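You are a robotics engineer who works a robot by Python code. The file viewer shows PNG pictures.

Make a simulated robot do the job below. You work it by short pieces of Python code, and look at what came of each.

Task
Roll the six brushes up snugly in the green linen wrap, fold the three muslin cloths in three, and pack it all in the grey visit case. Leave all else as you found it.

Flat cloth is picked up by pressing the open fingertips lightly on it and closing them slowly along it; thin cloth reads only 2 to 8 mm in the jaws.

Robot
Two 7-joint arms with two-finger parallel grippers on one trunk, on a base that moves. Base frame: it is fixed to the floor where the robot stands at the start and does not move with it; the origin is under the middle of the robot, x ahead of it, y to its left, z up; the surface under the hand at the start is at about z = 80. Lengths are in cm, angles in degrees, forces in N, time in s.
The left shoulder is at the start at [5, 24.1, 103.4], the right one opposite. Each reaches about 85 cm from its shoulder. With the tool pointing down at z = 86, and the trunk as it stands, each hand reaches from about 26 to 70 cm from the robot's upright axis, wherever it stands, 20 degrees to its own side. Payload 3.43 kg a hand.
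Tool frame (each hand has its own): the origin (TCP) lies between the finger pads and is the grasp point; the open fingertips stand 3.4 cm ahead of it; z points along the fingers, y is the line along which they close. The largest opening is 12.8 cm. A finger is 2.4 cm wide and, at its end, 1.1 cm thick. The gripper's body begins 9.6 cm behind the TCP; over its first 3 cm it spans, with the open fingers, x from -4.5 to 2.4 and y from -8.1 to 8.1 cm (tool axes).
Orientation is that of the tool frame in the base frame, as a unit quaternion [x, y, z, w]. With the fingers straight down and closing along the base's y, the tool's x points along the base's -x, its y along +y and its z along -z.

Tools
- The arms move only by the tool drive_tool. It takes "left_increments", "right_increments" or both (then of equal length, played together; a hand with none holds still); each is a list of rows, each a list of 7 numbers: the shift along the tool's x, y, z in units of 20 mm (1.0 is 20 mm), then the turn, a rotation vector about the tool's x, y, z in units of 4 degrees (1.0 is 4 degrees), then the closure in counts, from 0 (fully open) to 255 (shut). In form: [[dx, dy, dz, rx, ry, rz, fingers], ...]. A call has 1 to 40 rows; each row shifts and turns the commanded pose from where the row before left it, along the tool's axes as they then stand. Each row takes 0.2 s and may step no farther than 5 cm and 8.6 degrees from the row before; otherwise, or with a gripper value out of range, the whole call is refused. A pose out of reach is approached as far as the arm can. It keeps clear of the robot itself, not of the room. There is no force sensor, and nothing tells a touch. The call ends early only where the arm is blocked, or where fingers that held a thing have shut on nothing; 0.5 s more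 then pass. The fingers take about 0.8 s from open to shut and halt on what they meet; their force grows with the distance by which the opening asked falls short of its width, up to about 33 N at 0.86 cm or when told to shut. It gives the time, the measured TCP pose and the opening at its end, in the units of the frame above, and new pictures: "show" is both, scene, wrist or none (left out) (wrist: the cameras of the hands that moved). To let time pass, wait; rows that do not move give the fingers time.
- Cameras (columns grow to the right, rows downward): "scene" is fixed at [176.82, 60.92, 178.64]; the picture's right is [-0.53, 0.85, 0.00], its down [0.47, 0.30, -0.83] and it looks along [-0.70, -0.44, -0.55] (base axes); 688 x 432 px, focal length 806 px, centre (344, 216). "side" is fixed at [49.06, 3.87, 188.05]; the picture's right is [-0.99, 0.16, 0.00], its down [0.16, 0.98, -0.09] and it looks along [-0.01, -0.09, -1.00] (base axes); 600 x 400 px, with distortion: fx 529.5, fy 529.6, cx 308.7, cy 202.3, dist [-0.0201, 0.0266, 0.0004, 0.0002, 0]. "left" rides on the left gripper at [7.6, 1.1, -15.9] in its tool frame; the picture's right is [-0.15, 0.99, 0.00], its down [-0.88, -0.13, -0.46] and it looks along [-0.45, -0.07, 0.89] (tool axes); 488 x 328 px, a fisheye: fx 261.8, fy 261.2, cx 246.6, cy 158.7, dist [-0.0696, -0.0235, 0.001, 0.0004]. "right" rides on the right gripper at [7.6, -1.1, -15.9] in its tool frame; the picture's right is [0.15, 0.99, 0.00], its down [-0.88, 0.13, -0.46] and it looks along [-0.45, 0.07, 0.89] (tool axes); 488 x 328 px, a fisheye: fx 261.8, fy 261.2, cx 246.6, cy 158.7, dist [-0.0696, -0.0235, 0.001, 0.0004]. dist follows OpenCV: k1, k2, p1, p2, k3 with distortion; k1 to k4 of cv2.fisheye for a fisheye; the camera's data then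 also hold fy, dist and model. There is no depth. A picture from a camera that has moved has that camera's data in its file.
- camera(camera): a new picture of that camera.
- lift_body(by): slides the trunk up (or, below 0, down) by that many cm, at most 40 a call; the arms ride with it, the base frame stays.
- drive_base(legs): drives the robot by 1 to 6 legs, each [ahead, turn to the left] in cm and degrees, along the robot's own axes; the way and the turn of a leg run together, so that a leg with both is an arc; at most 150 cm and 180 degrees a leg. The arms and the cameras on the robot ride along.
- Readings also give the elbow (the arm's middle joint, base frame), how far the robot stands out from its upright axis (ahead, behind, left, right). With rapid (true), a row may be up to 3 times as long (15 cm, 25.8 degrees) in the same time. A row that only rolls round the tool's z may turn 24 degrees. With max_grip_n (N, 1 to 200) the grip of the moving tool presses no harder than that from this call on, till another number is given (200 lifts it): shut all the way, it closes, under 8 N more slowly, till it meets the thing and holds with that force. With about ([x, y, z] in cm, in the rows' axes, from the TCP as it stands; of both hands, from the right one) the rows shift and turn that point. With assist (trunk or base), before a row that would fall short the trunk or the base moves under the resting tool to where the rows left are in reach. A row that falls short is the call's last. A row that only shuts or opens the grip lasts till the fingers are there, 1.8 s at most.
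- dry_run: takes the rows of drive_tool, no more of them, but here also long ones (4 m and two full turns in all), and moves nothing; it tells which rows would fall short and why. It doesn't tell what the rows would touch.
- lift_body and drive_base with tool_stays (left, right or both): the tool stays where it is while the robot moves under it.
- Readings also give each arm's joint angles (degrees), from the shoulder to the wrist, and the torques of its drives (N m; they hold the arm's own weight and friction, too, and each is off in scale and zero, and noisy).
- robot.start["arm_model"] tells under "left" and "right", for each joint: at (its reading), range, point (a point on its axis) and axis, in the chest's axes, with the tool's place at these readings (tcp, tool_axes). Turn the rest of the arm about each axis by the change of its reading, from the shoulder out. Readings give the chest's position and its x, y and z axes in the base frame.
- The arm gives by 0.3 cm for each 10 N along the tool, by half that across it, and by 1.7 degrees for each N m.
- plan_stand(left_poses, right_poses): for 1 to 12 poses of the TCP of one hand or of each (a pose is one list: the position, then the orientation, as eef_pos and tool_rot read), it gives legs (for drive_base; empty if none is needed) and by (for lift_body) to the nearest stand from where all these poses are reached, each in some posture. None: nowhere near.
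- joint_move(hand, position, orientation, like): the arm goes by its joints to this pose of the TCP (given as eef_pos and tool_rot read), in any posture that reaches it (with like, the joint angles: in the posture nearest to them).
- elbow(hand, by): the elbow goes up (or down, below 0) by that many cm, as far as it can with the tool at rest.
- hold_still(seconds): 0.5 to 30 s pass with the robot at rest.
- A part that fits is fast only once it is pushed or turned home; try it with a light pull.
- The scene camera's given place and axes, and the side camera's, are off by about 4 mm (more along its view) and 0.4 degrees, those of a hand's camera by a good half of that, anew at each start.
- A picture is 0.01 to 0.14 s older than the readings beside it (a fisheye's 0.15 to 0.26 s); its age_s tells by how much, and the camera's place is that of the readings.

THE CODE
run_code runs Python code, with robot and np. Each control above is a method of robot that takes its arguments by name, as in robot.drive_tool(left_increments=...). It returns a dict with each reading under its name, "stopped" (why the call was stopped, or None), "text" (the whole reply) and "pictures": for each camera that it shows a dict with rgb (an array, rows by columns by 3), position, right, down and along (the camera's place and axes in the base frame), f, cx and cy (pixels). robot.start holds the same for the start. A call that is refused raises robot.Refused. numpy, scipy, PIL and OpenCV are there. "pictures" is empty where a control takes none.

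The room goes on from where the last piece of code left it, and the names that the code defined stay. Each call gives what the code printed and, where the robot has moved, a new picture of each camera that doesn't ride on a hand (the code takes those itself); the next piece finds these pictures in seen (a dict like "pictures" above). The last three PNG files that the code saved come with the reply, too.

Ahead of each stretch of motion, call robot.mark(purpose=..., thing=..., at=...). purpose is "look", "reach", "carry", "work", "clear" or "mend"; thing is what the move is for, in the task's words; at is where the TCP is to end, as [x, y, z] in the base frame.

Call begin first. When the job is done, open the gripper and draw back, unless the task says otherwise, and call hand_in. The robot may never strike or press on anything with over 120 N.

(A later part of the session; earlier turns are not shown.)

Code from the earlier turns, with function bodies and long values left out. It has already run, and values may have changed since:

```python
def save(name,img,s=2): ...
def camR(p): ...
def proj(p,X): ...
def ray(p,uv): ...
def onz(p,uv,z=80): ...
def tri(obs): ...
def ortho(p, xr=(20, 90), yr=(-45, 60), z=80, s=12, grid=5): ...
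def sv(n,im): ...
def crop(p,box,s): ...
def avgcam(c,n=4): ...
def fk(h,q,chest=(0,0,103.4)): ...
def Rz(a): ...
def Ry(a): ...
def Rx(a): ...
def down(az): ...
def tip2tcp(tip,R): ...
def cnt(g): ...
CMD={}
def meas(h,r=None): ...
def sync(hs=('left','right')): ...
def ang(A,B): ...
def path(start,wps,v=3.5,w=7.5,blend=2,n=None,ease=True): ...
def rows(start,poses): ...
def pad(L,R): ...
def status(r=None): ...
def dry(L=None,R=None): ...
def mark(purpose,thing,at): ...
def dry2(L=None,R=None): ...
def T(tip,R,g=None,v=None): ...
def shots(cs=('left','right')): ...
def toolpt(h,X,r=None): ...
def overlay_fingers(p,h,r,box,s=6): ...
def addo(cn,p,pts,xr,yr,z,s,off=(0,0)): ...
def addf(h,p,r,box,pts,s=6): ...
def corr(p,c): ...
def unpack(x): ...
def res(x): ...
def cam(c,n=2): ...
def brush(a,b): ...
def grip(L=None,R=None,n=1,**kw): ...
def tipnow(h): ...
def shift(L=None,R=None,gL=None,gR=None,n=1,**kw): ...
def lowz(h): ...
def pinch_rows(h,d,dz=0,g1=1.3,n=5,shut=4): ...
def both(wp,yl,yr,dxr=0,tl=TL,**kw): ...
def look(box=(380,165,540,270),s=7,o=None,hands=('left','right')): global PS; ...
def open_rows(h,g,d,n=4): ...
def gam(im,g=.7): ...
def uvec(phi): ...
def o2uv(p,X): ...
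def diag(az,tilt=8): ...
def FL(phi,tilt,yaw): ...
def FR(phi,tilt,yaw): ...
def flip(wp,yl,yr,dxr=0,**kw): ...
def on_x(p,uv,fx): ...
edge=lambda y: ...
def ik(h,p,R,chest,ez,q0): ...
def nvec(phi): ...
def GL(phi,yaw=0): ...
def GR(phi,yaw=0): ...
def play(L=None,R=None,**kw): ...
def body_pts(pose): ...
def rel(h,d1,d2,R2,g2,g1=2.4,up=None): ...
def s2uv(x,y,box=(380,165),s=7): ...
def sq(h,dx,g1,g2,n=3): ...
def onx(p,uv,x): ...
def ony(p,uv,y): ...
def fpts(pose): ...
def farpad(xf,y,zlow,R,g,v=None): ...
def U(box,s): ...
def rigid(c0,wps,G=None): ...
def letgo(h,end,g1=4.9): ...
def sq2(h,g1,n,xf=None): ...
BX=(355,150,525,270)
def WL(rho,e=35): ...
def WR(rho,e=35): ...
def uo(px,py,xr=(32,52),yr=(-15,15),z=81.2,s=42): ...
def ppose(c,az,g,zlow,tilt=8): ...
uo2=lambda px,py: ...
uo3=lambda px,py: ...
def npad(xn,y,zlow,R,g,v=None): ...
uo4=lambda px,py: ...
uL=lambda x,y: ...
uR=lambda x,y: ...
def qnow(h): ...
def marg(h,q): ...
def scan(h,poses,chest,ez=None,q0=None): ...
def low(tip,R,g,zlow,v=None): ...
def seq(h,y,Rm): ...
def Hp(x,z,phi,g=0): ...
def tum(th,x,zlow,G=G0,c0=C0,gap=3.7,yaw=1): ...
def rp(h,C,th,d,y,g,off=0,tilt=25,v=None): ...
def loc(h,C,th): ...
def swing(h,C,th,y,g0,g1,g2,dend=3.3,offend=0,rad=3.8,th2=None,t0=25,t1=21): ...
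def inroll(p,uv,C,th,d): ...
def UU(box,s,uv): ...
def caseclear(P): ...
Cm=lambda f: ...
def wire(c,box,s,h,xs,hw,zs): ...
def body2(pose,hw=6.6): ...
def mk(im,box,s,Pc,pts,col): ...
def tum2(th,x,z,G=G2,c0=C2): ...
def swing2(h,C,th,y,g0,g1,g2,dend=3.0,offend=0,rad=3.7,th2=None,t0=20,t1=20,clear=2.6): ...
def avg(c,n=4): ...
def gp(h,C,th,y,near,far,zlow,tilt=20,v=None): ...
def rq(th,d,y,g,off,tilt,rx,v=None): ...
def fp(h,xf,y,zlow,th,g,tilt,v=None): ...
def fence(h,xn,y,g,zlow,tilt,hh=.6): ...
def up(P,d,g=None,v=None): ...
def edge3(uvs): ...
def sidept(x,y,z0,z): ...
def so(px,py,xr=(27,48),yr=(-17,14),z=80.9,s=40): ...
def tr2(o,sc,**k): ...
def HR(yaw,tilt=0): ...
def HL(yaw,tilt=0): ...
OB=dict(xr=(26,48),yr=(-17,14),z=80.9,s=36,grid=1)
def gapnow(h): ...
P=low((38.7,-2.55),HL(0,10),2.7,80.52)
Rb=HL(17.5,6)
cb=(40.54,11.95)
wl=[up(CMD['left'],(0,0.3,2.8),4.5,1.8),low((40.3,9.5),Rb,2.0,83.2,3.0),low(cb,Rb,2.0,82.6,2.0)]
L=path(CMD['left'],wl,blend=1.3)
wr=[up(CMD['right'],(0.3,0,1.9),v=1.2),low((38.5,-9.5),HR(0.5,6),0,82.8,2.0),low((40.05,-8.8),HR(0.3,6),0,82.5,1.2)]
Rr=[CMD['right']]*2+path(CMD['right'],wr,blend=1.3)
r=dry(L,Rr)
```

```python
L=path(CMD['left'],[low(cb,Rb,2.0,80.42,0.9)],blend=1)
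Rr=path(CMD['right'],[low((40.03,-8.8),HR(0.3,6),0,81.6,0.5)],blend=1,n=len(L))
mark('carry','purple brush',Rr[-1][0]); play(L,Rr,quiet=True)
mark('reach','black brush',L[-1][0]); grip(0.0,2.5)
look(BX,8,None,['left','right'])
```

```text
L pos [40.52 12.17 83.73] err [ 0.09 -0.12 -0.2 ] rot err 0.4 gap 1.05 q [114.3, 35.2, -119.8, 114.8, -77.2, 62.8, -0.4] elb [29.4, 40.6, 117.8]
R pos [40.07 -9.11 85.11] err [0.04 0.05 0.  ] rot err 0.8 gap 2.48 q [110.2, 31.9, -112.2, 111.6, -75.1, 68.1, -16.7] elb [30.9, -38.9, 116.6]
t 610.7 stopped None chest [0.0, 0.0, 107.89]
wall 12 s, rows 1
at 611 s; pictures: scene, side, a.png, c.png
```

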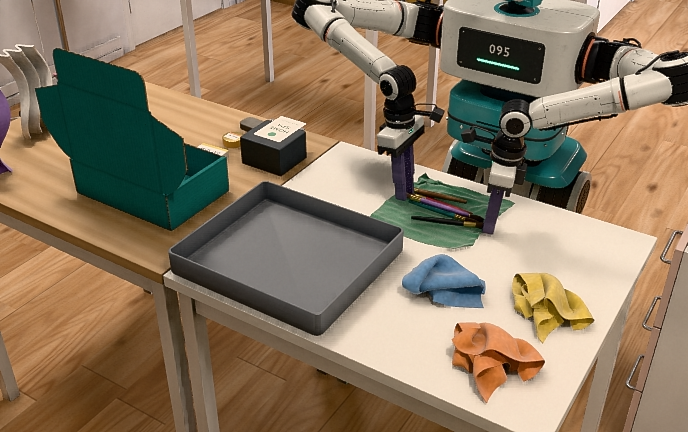

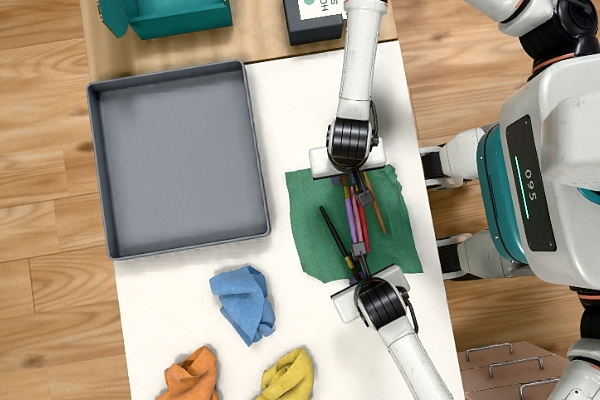

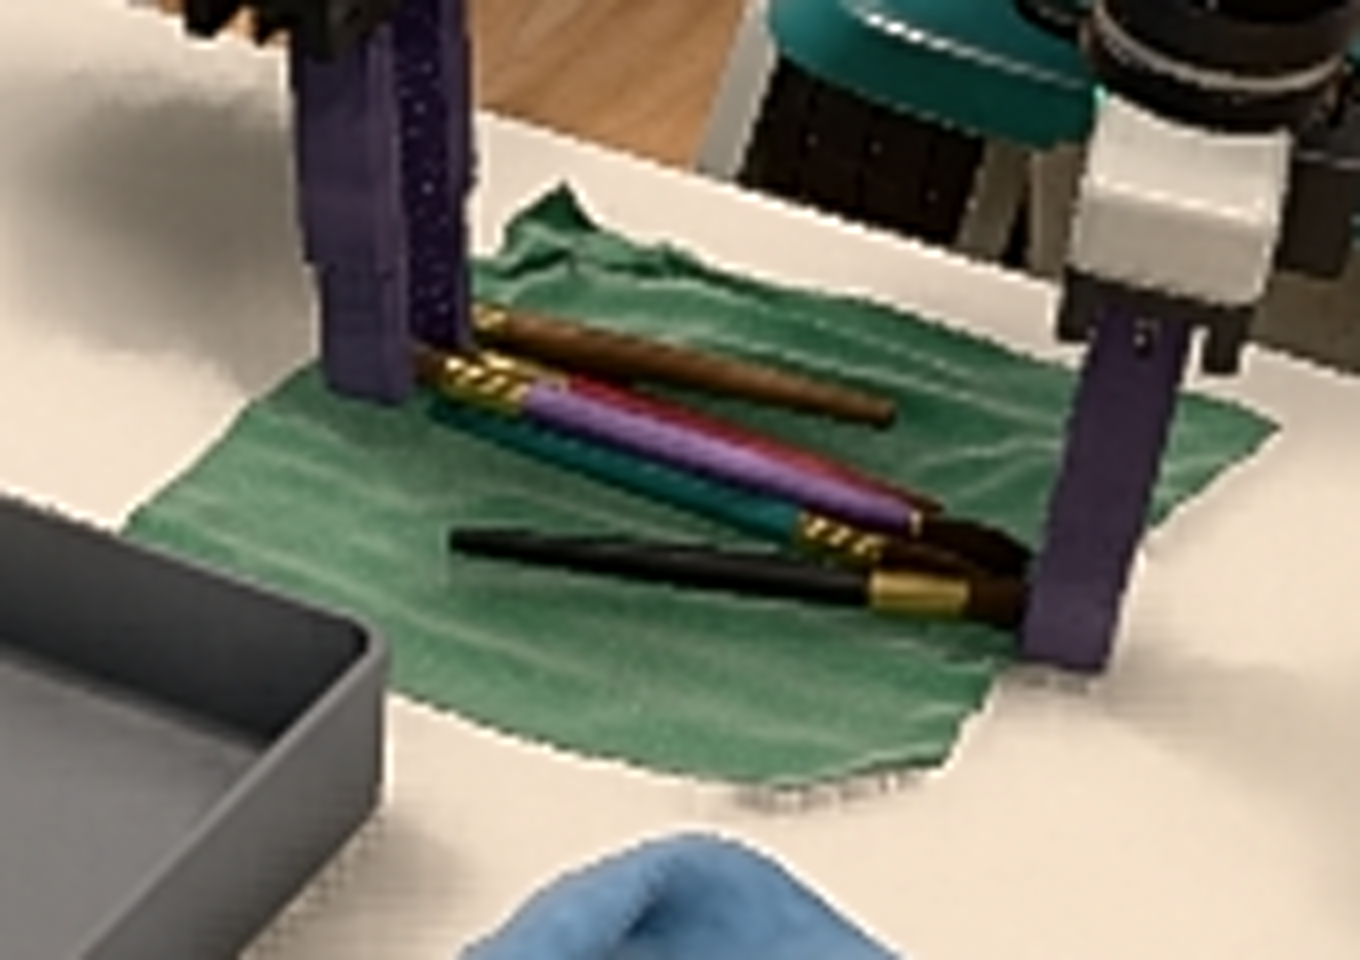

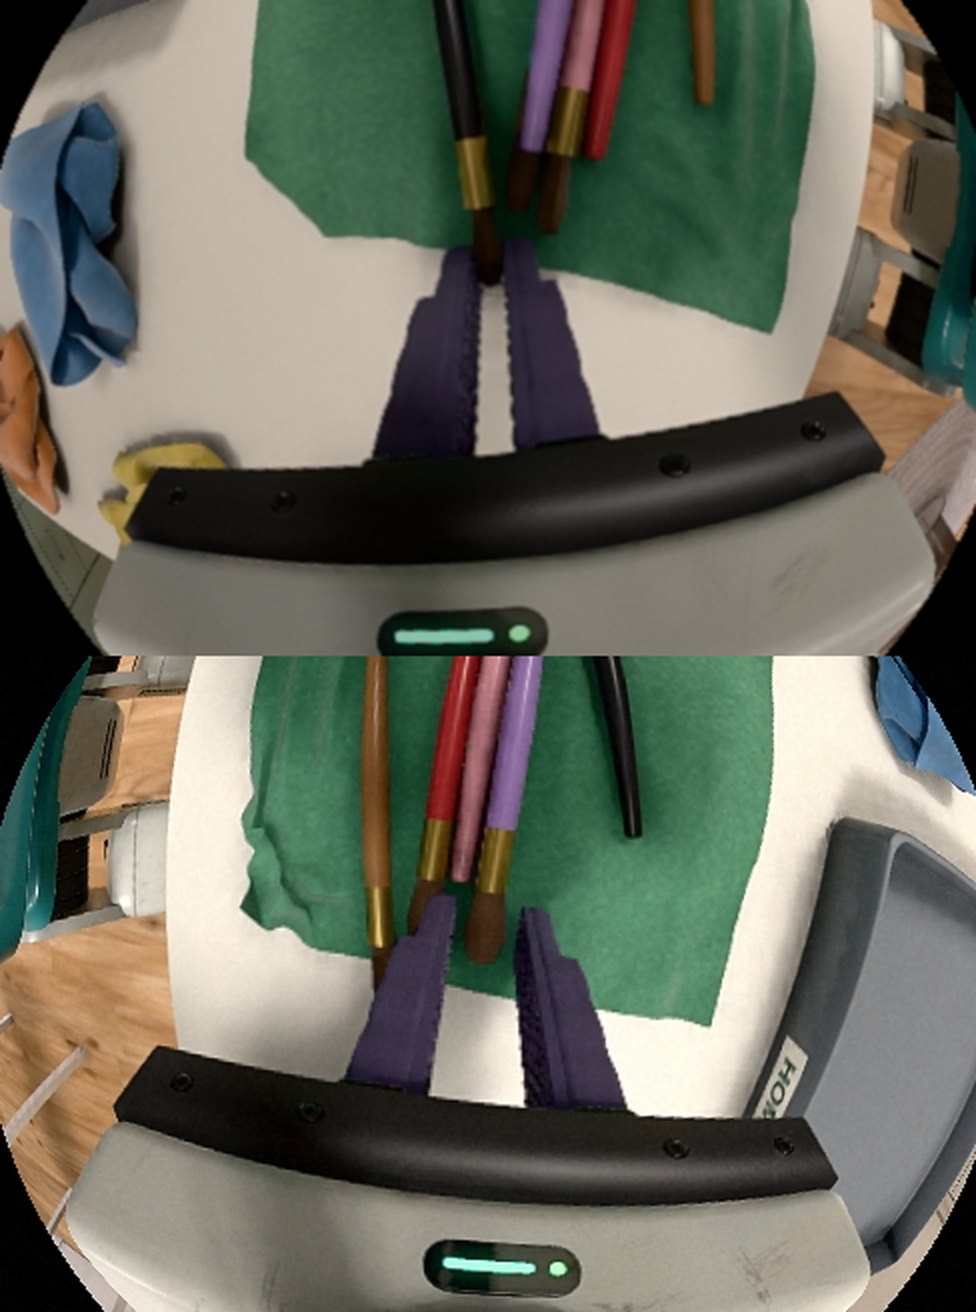

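```python
Rb2=HR(8.4,6); cb2=(35.95,-12.1)
wr=[up(CMD['right'],(0,-2.9,0.9),v=1.5),low((36.4,-12.3),Rb2,2.1,82.4,1.8),low(cb2,Rb2,2.1,81.8,1.0),low(cb2,Rb2,2.1,80.25,0.9)]
Rr=path(CMD['right'],wr,blend=1.2)
wl=[up(CMD['left'],(0,0,2.9),v=1.2),low((38.75,9.5),HL(0,6),0,83.5,1.0)]
L=path(CMD['left'],wl,blend=1.3,w=5)
print(len(L),len(Rr))
r=dry(L,Rr)
if 'every row' in r['text']:
    mark('carry','black brush',L[-1][0]); play(L,Rr)
look(BX,8,OB,['left','right'])
```

```text
8 8
8 rows; every row is in reach
L pos [38.84  9.66 86.89] err [ 0.09 -0.2  -0.12] rot err 0.3 gap 1.05 q [116.0, 32.6, -115.0, 115.3, -72.4, 66.6, -15.0] elb [29.7, 39.3, 119.1]
R pos [ 35.99 -12.45  83.77] err [-0.01  0.    0.01] rot err 0.7 gap 2.18 q [110.6, 39.9, -114.5, 122.4, -79.2, 67.0, -21.8] elb [28.7, -42.6, 115.9]
t 612.6 stopped None chest [0.01, -0.01, 107.95]
wall 10 s, rows 8
at 613 s; pictures: scene, side, a.png, b.png, c.png
```

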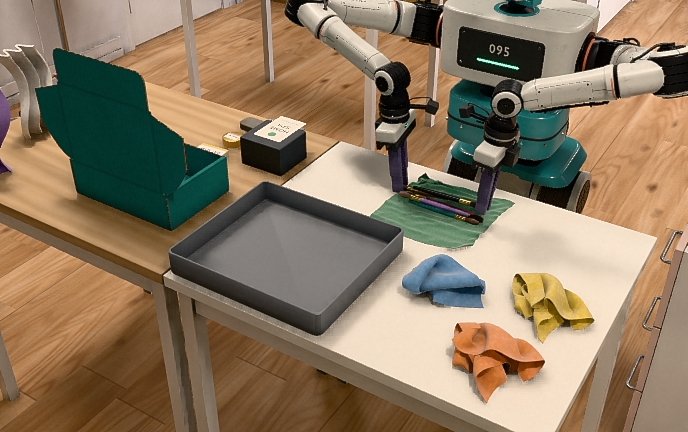

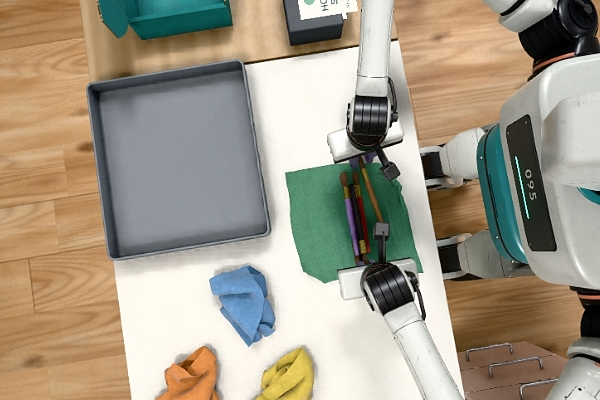

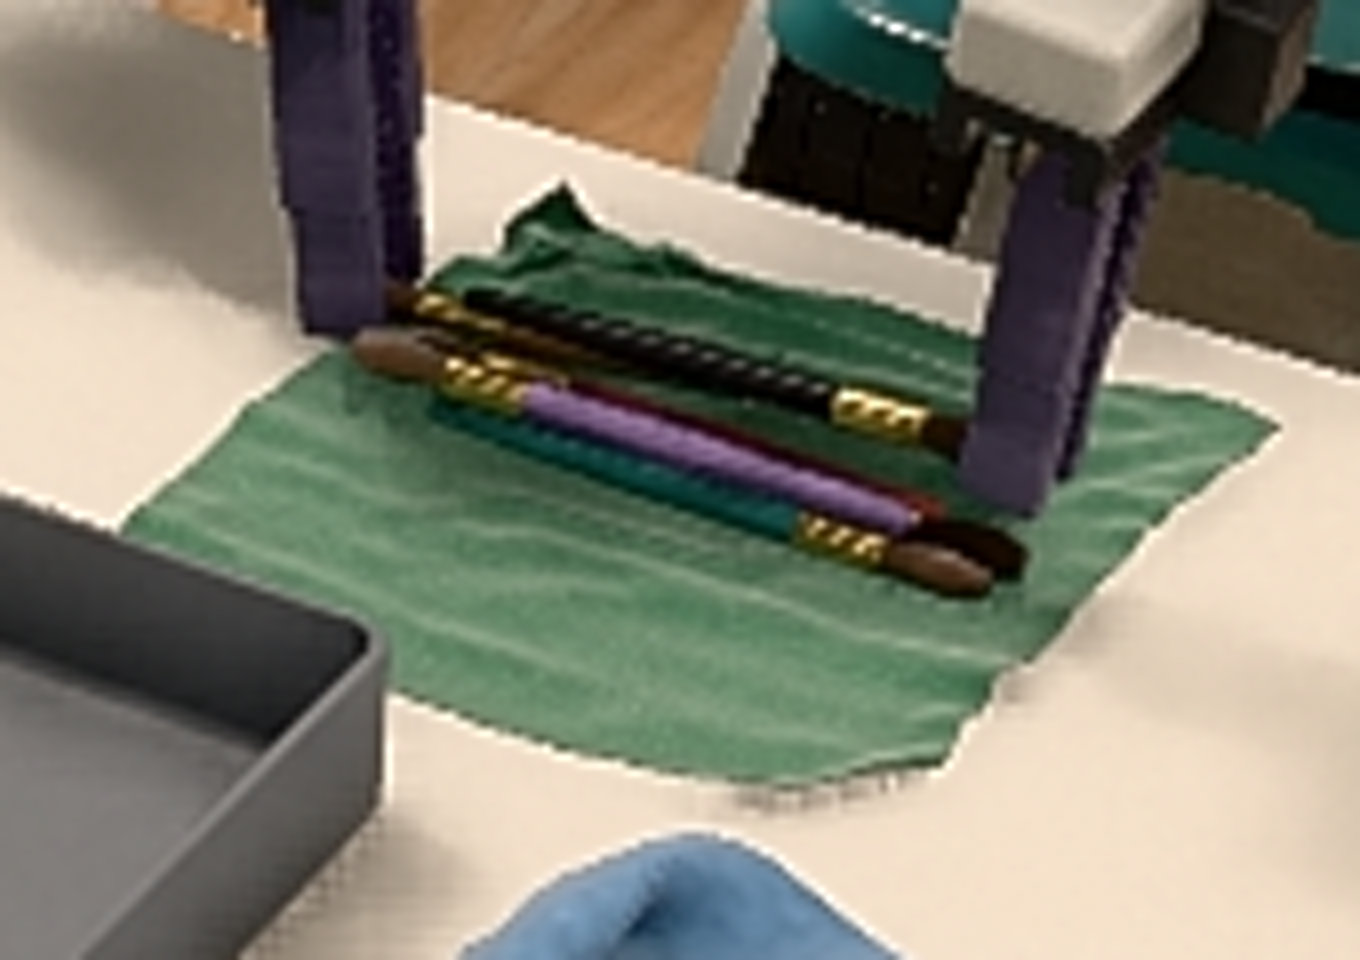

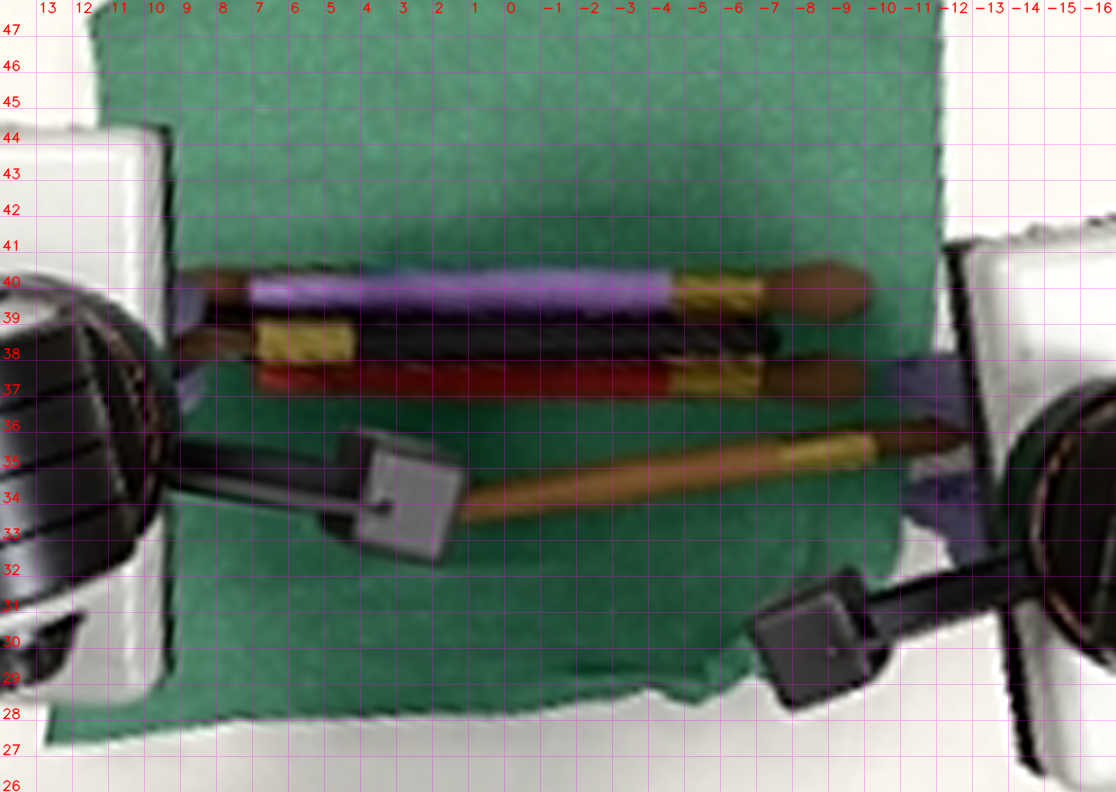

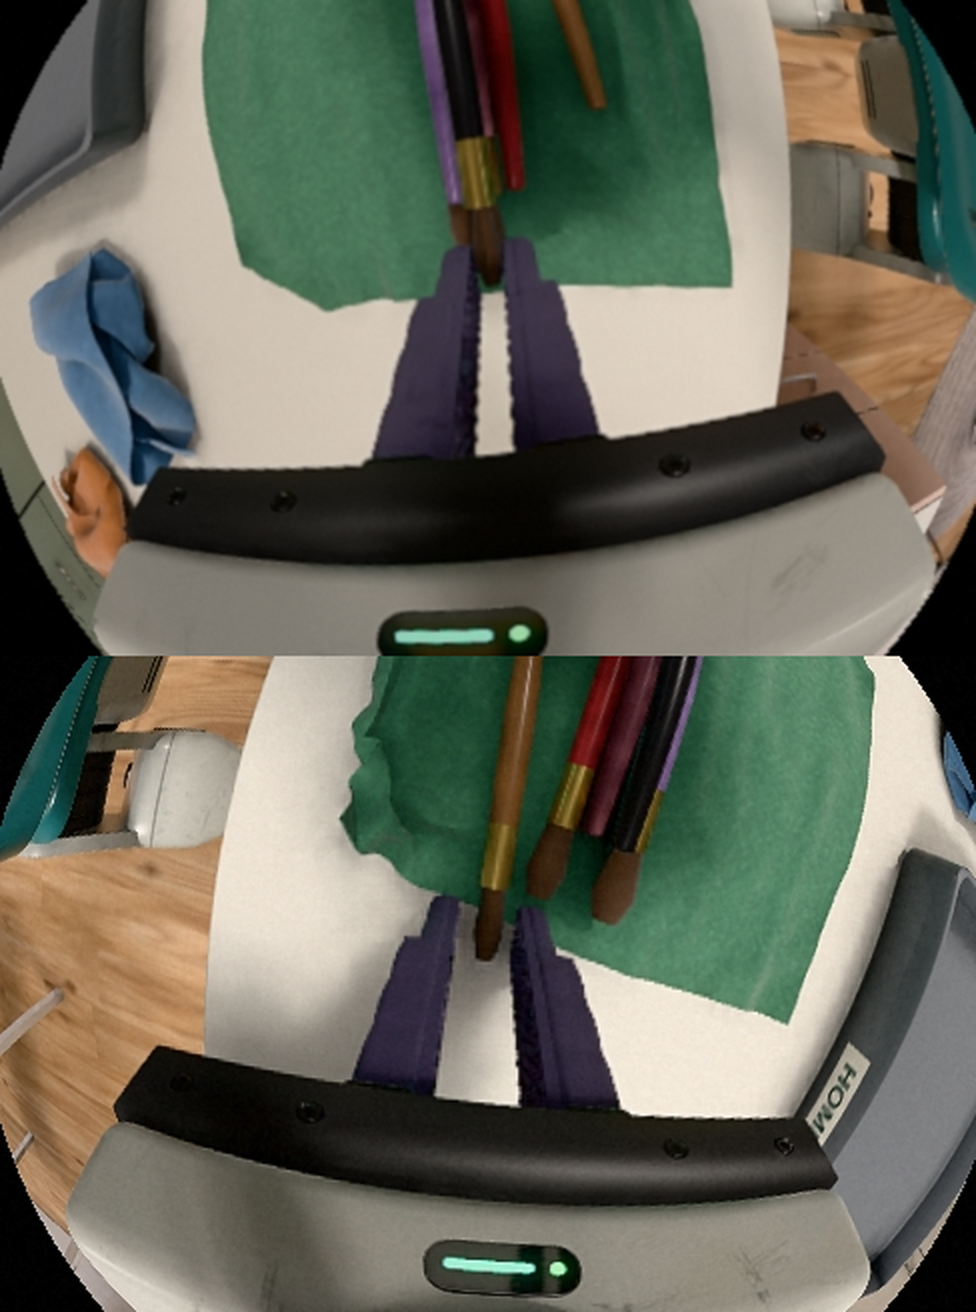

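```python
L=path(CMD['left'],[low((38.6,9.85),HL(0,5),0,83.0,0.8),low((38.6,9.85),HL(0,5),0,81.98,0.5)],blend=1)
Rr=[(CMD['right'][0],CMD['right'][1],0.0)]*len(L)
mark('carry','black brush',L[-1][0]); play(L,Rr)
wr=[up(CMD['right'],(0,0,2.0),v=1.0),low((36.9,-8.9),HR(-0.7,6),0,82.4,1.0),low((37.2,-8.9),HR(-0.7,6),0,82.0,0.5)]
Rr=path(CMD['right'],wr,blend=1.2,w=4)
r=dry(None,Rr)
if 'every row' in r['text'] and 0.7<gapnow('right')<1.6:
    mark('carry','brown brush',Rr[-1][0]); play(None,Rr)
look(BX,8,OB,['left','right'])
```

```text
L pos [38.68 10.03 85.5 ] err [ 0.08 -0.12  0.03] rot err 0.3 gap 1.05 q [114.8, 32.3, -116.2, 115.8, -74.5, 65.8, -14.1] elb [30.0, 39.2, 118.5]
R pos [ 35.97 -12.43  83.79] err [-0.03  0.02  0.03] rot err 0.6 gap 1.05 q [110.6, 39.8, -114.5, 122.4, -79.2, 67.0, -21.7] elb [28.7, -42.6, 116.0]
t 613.7 stopped None chest [-0.02, 0.0, 107.96]
wall 4 s, rows 4
8 rows; every row is in reach
L pos [38.69 10.01 85.51] err [ 0.09 -0.14  0.04] rot err 0.2 gap 1.05 q [114.8, 32.4, -116.2, 115.8, -74.5, 65.7, -14.1] elb [30.0, 39.2, 118.5]
R pos [37.19 -9.2  85.51] err [-0.01  0.06  0.  ] rot err 0.6 gap 1.05 q [111.5, 33.5, -111.8, 118.2, -76.6, 67.8, -10.4] elb [30.3, -39.7, 117.1]
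t 615.9 stopped None chest [-0.02, -0.01, 107.95]
wall 10 s, rows 8
at 616 s; pictures: scene, side, a.png, b.png, c.png
```

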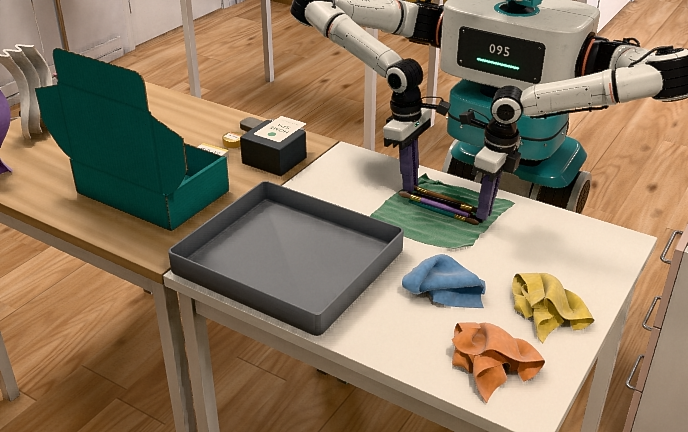

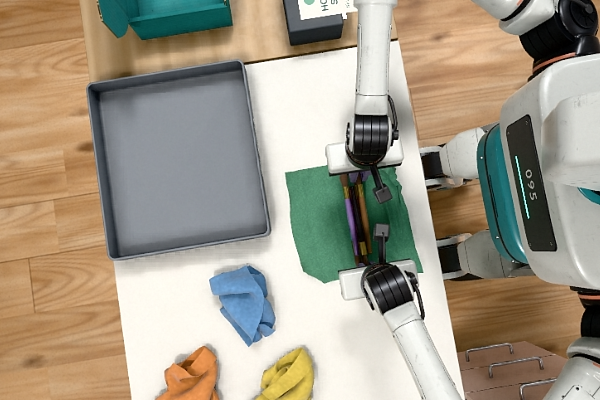

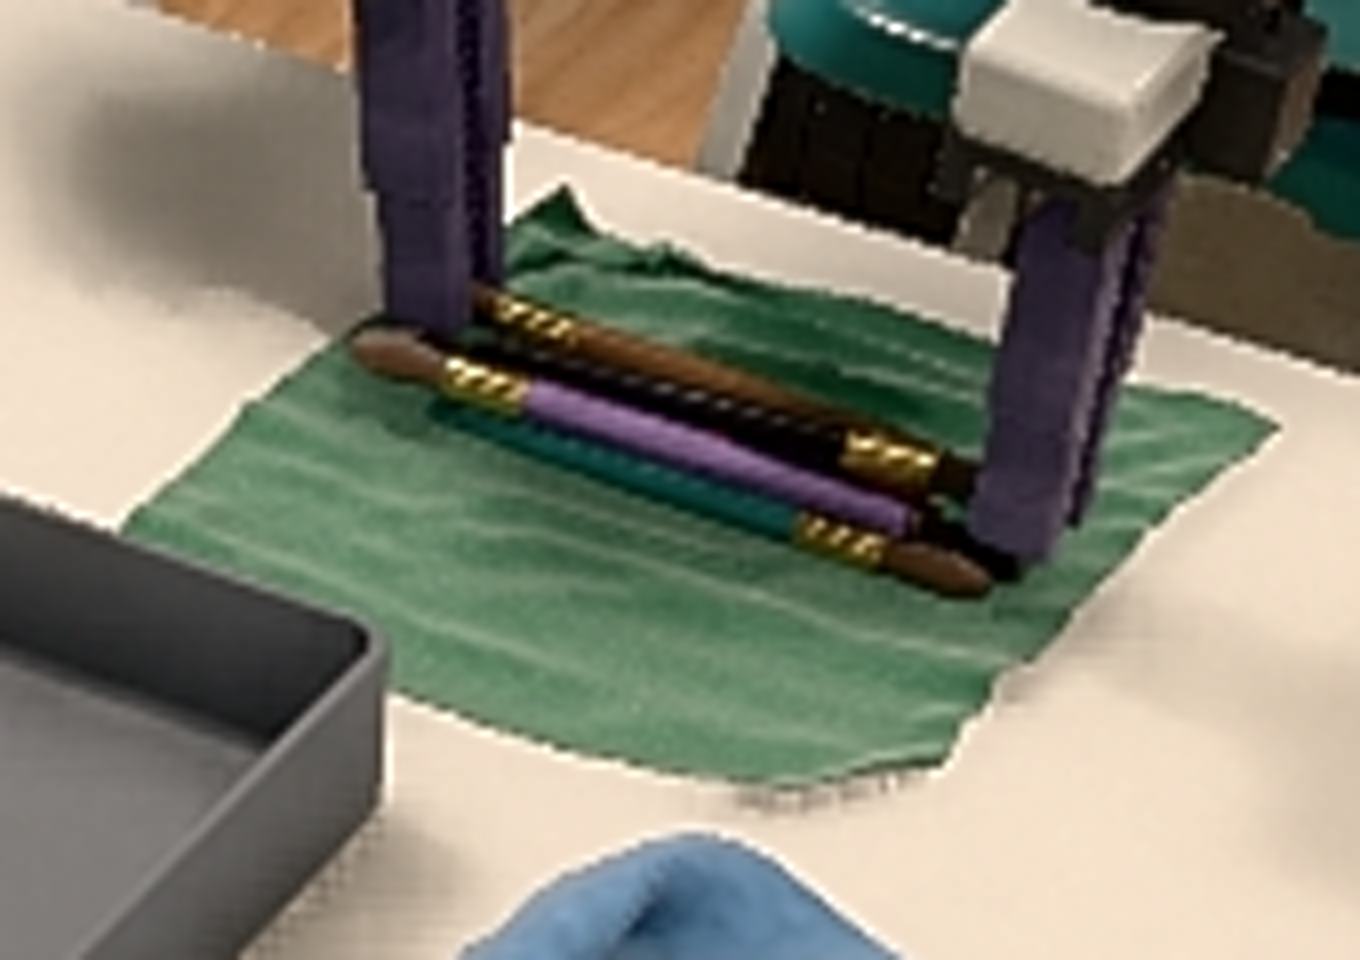

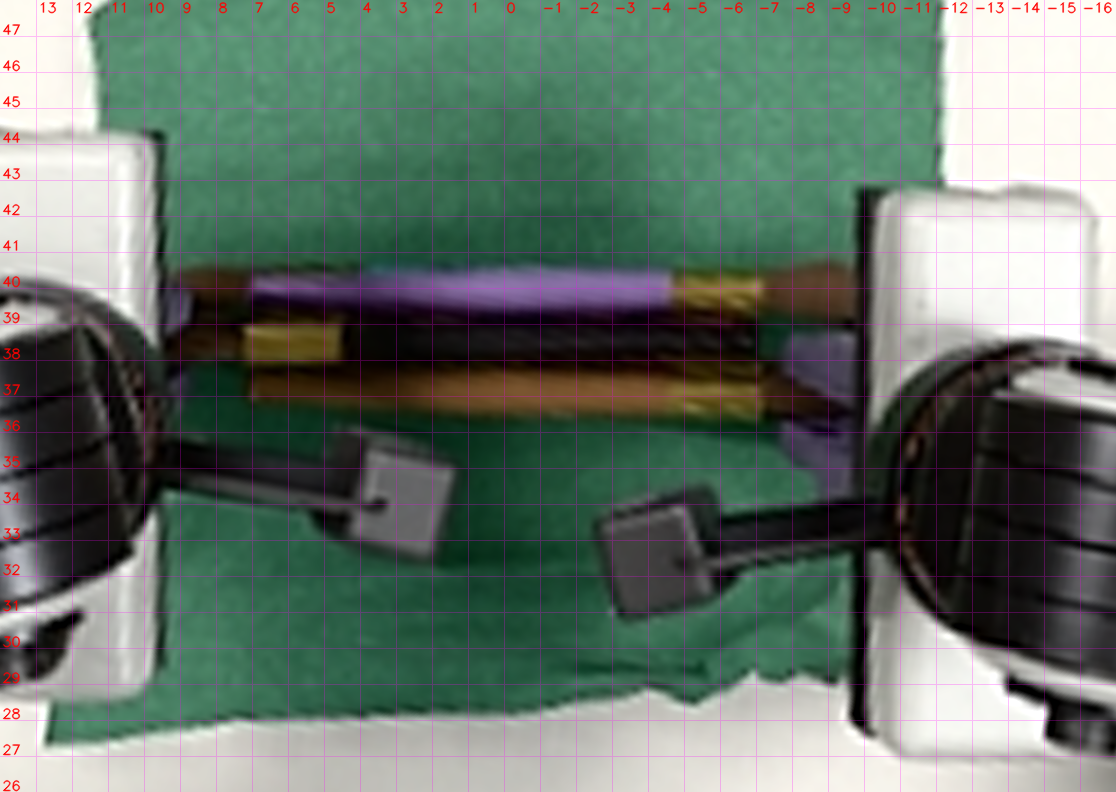

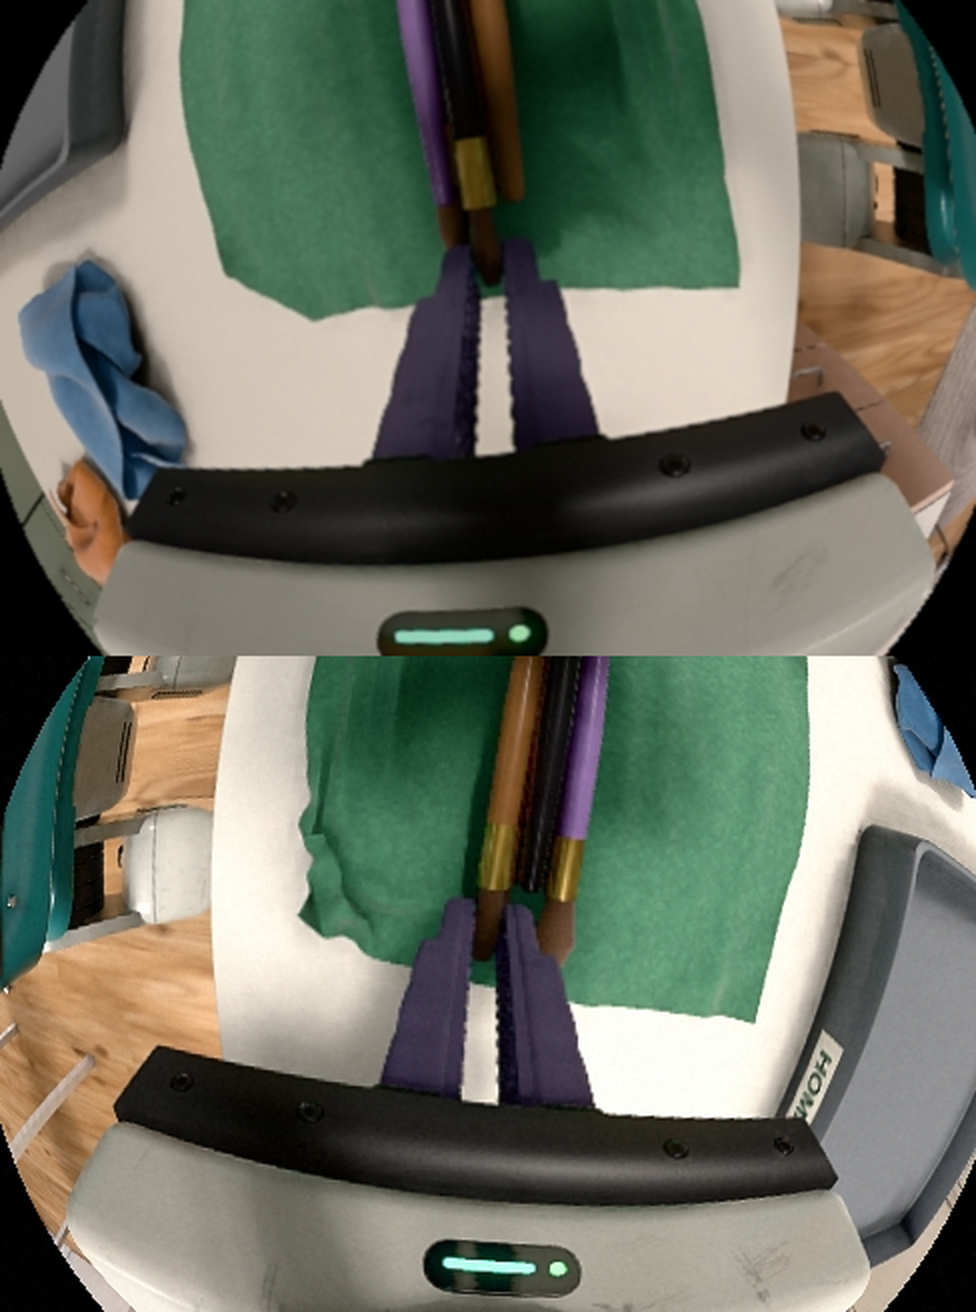

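```python
P=low((37.3,-8.9),HR(-0.7,6),0,81.62)
mark('carry','brown brush',P[0]); play([up(CMD['left'],(0,0,0.08))]*2,[low((37.27,-8.9),HR(-0.7,6),0,81.8),P],quiet=True)
mark('clear','brushes',P[0]+[0,-1,3])
play([up(CMD['left'],(0,0,0),1.75)],[up(P,(-0.1,0,0),1.7)])
look(BX,8,None,['left','right'])
```

```text
L pos [38.67 10.02 85.38] err [ 0.07 -0.13 -0.17] rot err 0.3 gap 1.74 q [114.7, 32.3, -116.2, 115.8, -74.6, 65.7, -14.0] elb [30.0, 39.2, 118.5]
R pos [37.18 -9.2  85.1 ] err [-0.02  0.06 -0.03] rot err 0.6 gap 1.74 q [111.1, 33.4, -112.1, 118.4, -77.3, 67.4, -10.1] elb [30.4, -39.7, 116.9]
t 617.8 stopped None chest [0.0, 0.0, 107.95]
wall 5 s, rows 1
at 618 s; pictures: scene, side, a.png, c.png
```

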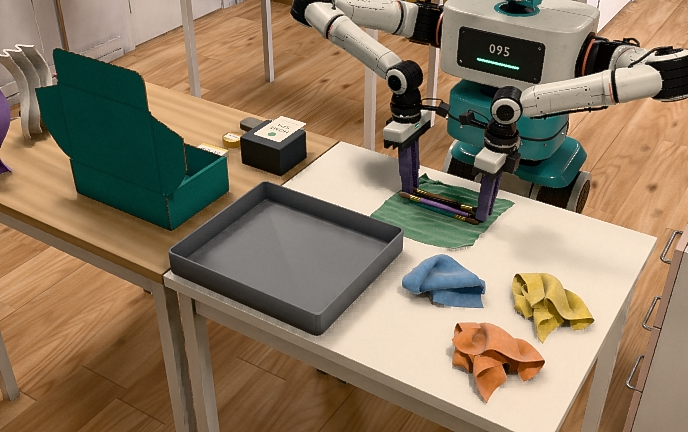

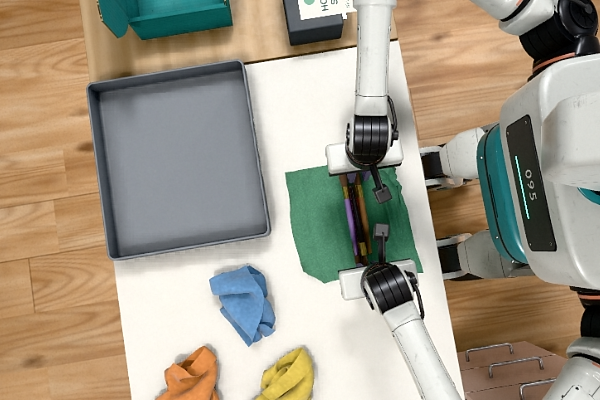

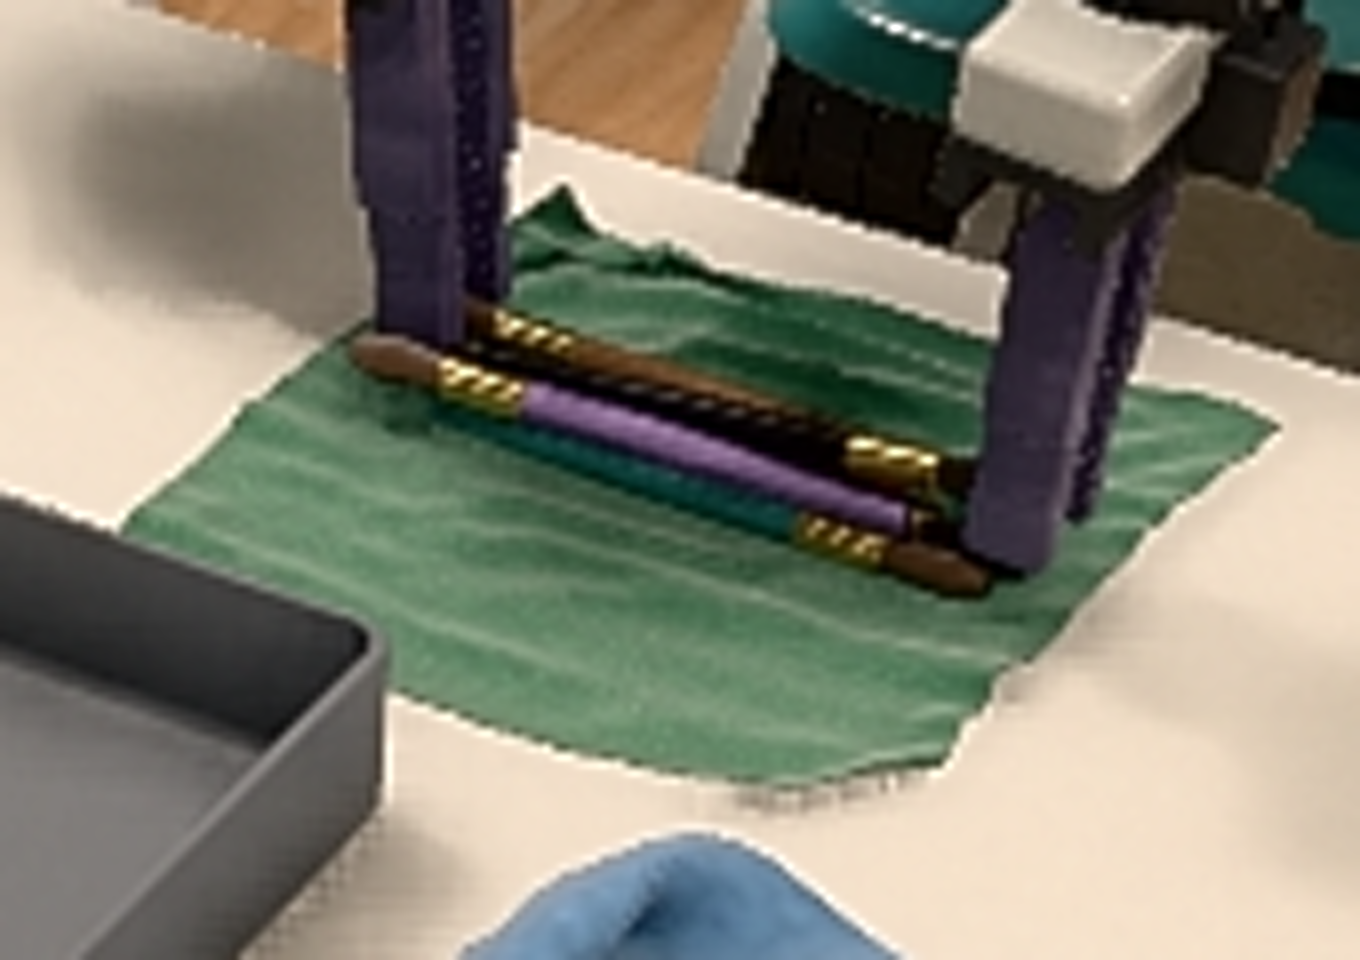

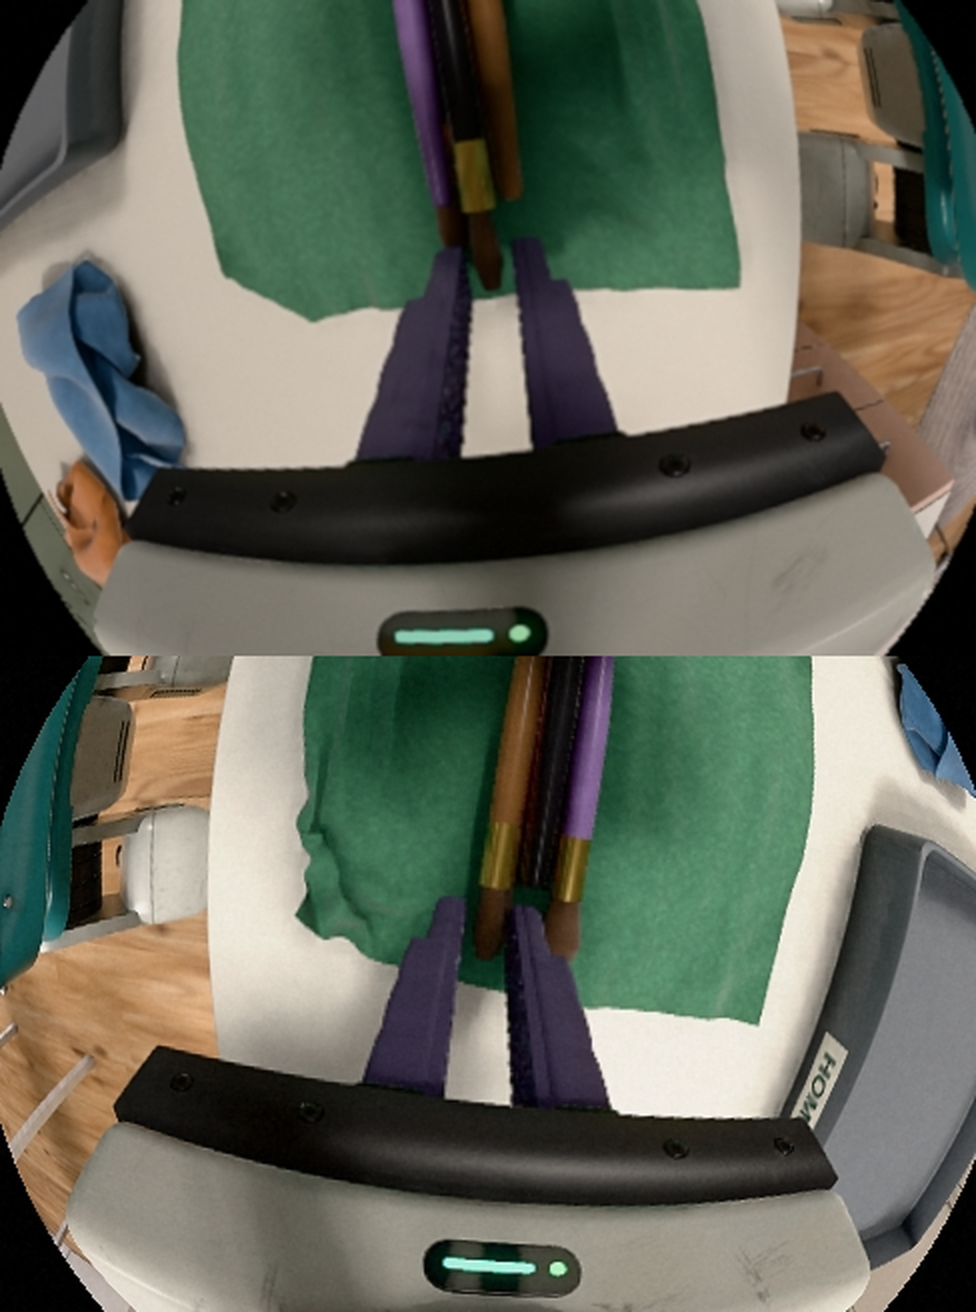

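```python
wl=[up(CMD['left'],(0,0.6,2.6),v=1.2),low((33,8.5),FL(0,14,0),3.0,85.0,2.5),low((29.2,6.6),FL(0,17,0),3.0,83.5,2.0)]
wr=[up(CMD['right'],(0,-0.6,2.6),v=1.2),low((33,-8),FR(0,14,0),3.0,85.0,2.5),low((29.4,-6.0),FR(0,17,0),3.0,83.5,2.0)]
L=path(CMD['left'],wl,blend=1.5); Rr=path(CMD['right'],wr,blend=1.5,n=len(L))
r=dry(L,Rr)
if 'every row' in r['text']:
    mark('reach','near edge of the green linen wrap',L[-1][0]); play(L,Rr)
look(BX,8,OB,['left','right'])
```

```text
9 rows; every row is in reach
L pos [29.26  7.44 86.95] err [ 0.06 -0.15 -0.15] rot err 0.3 gap 2.94 q [117.1, 40.7, -113.6, 136.7, -79.3, 55.1, 0.3] elb [27.4, 42.9, 118.5]
R pos [29.4  -6.95 87.17] err [-0.    0.04  0.07] rot err 0.7 gap 2.94 q [113.1, 40.7, -109.1, 135.5, -79.5, 58.5, 0.4] elb [28.0, -42.9, 117.0]
t 620.0 stopped None chest [0.0, 0.0, 107.93]
wall 2 s, rows 9
at 620 s; pictures: scene, side, a.png, b.png, c.png
```

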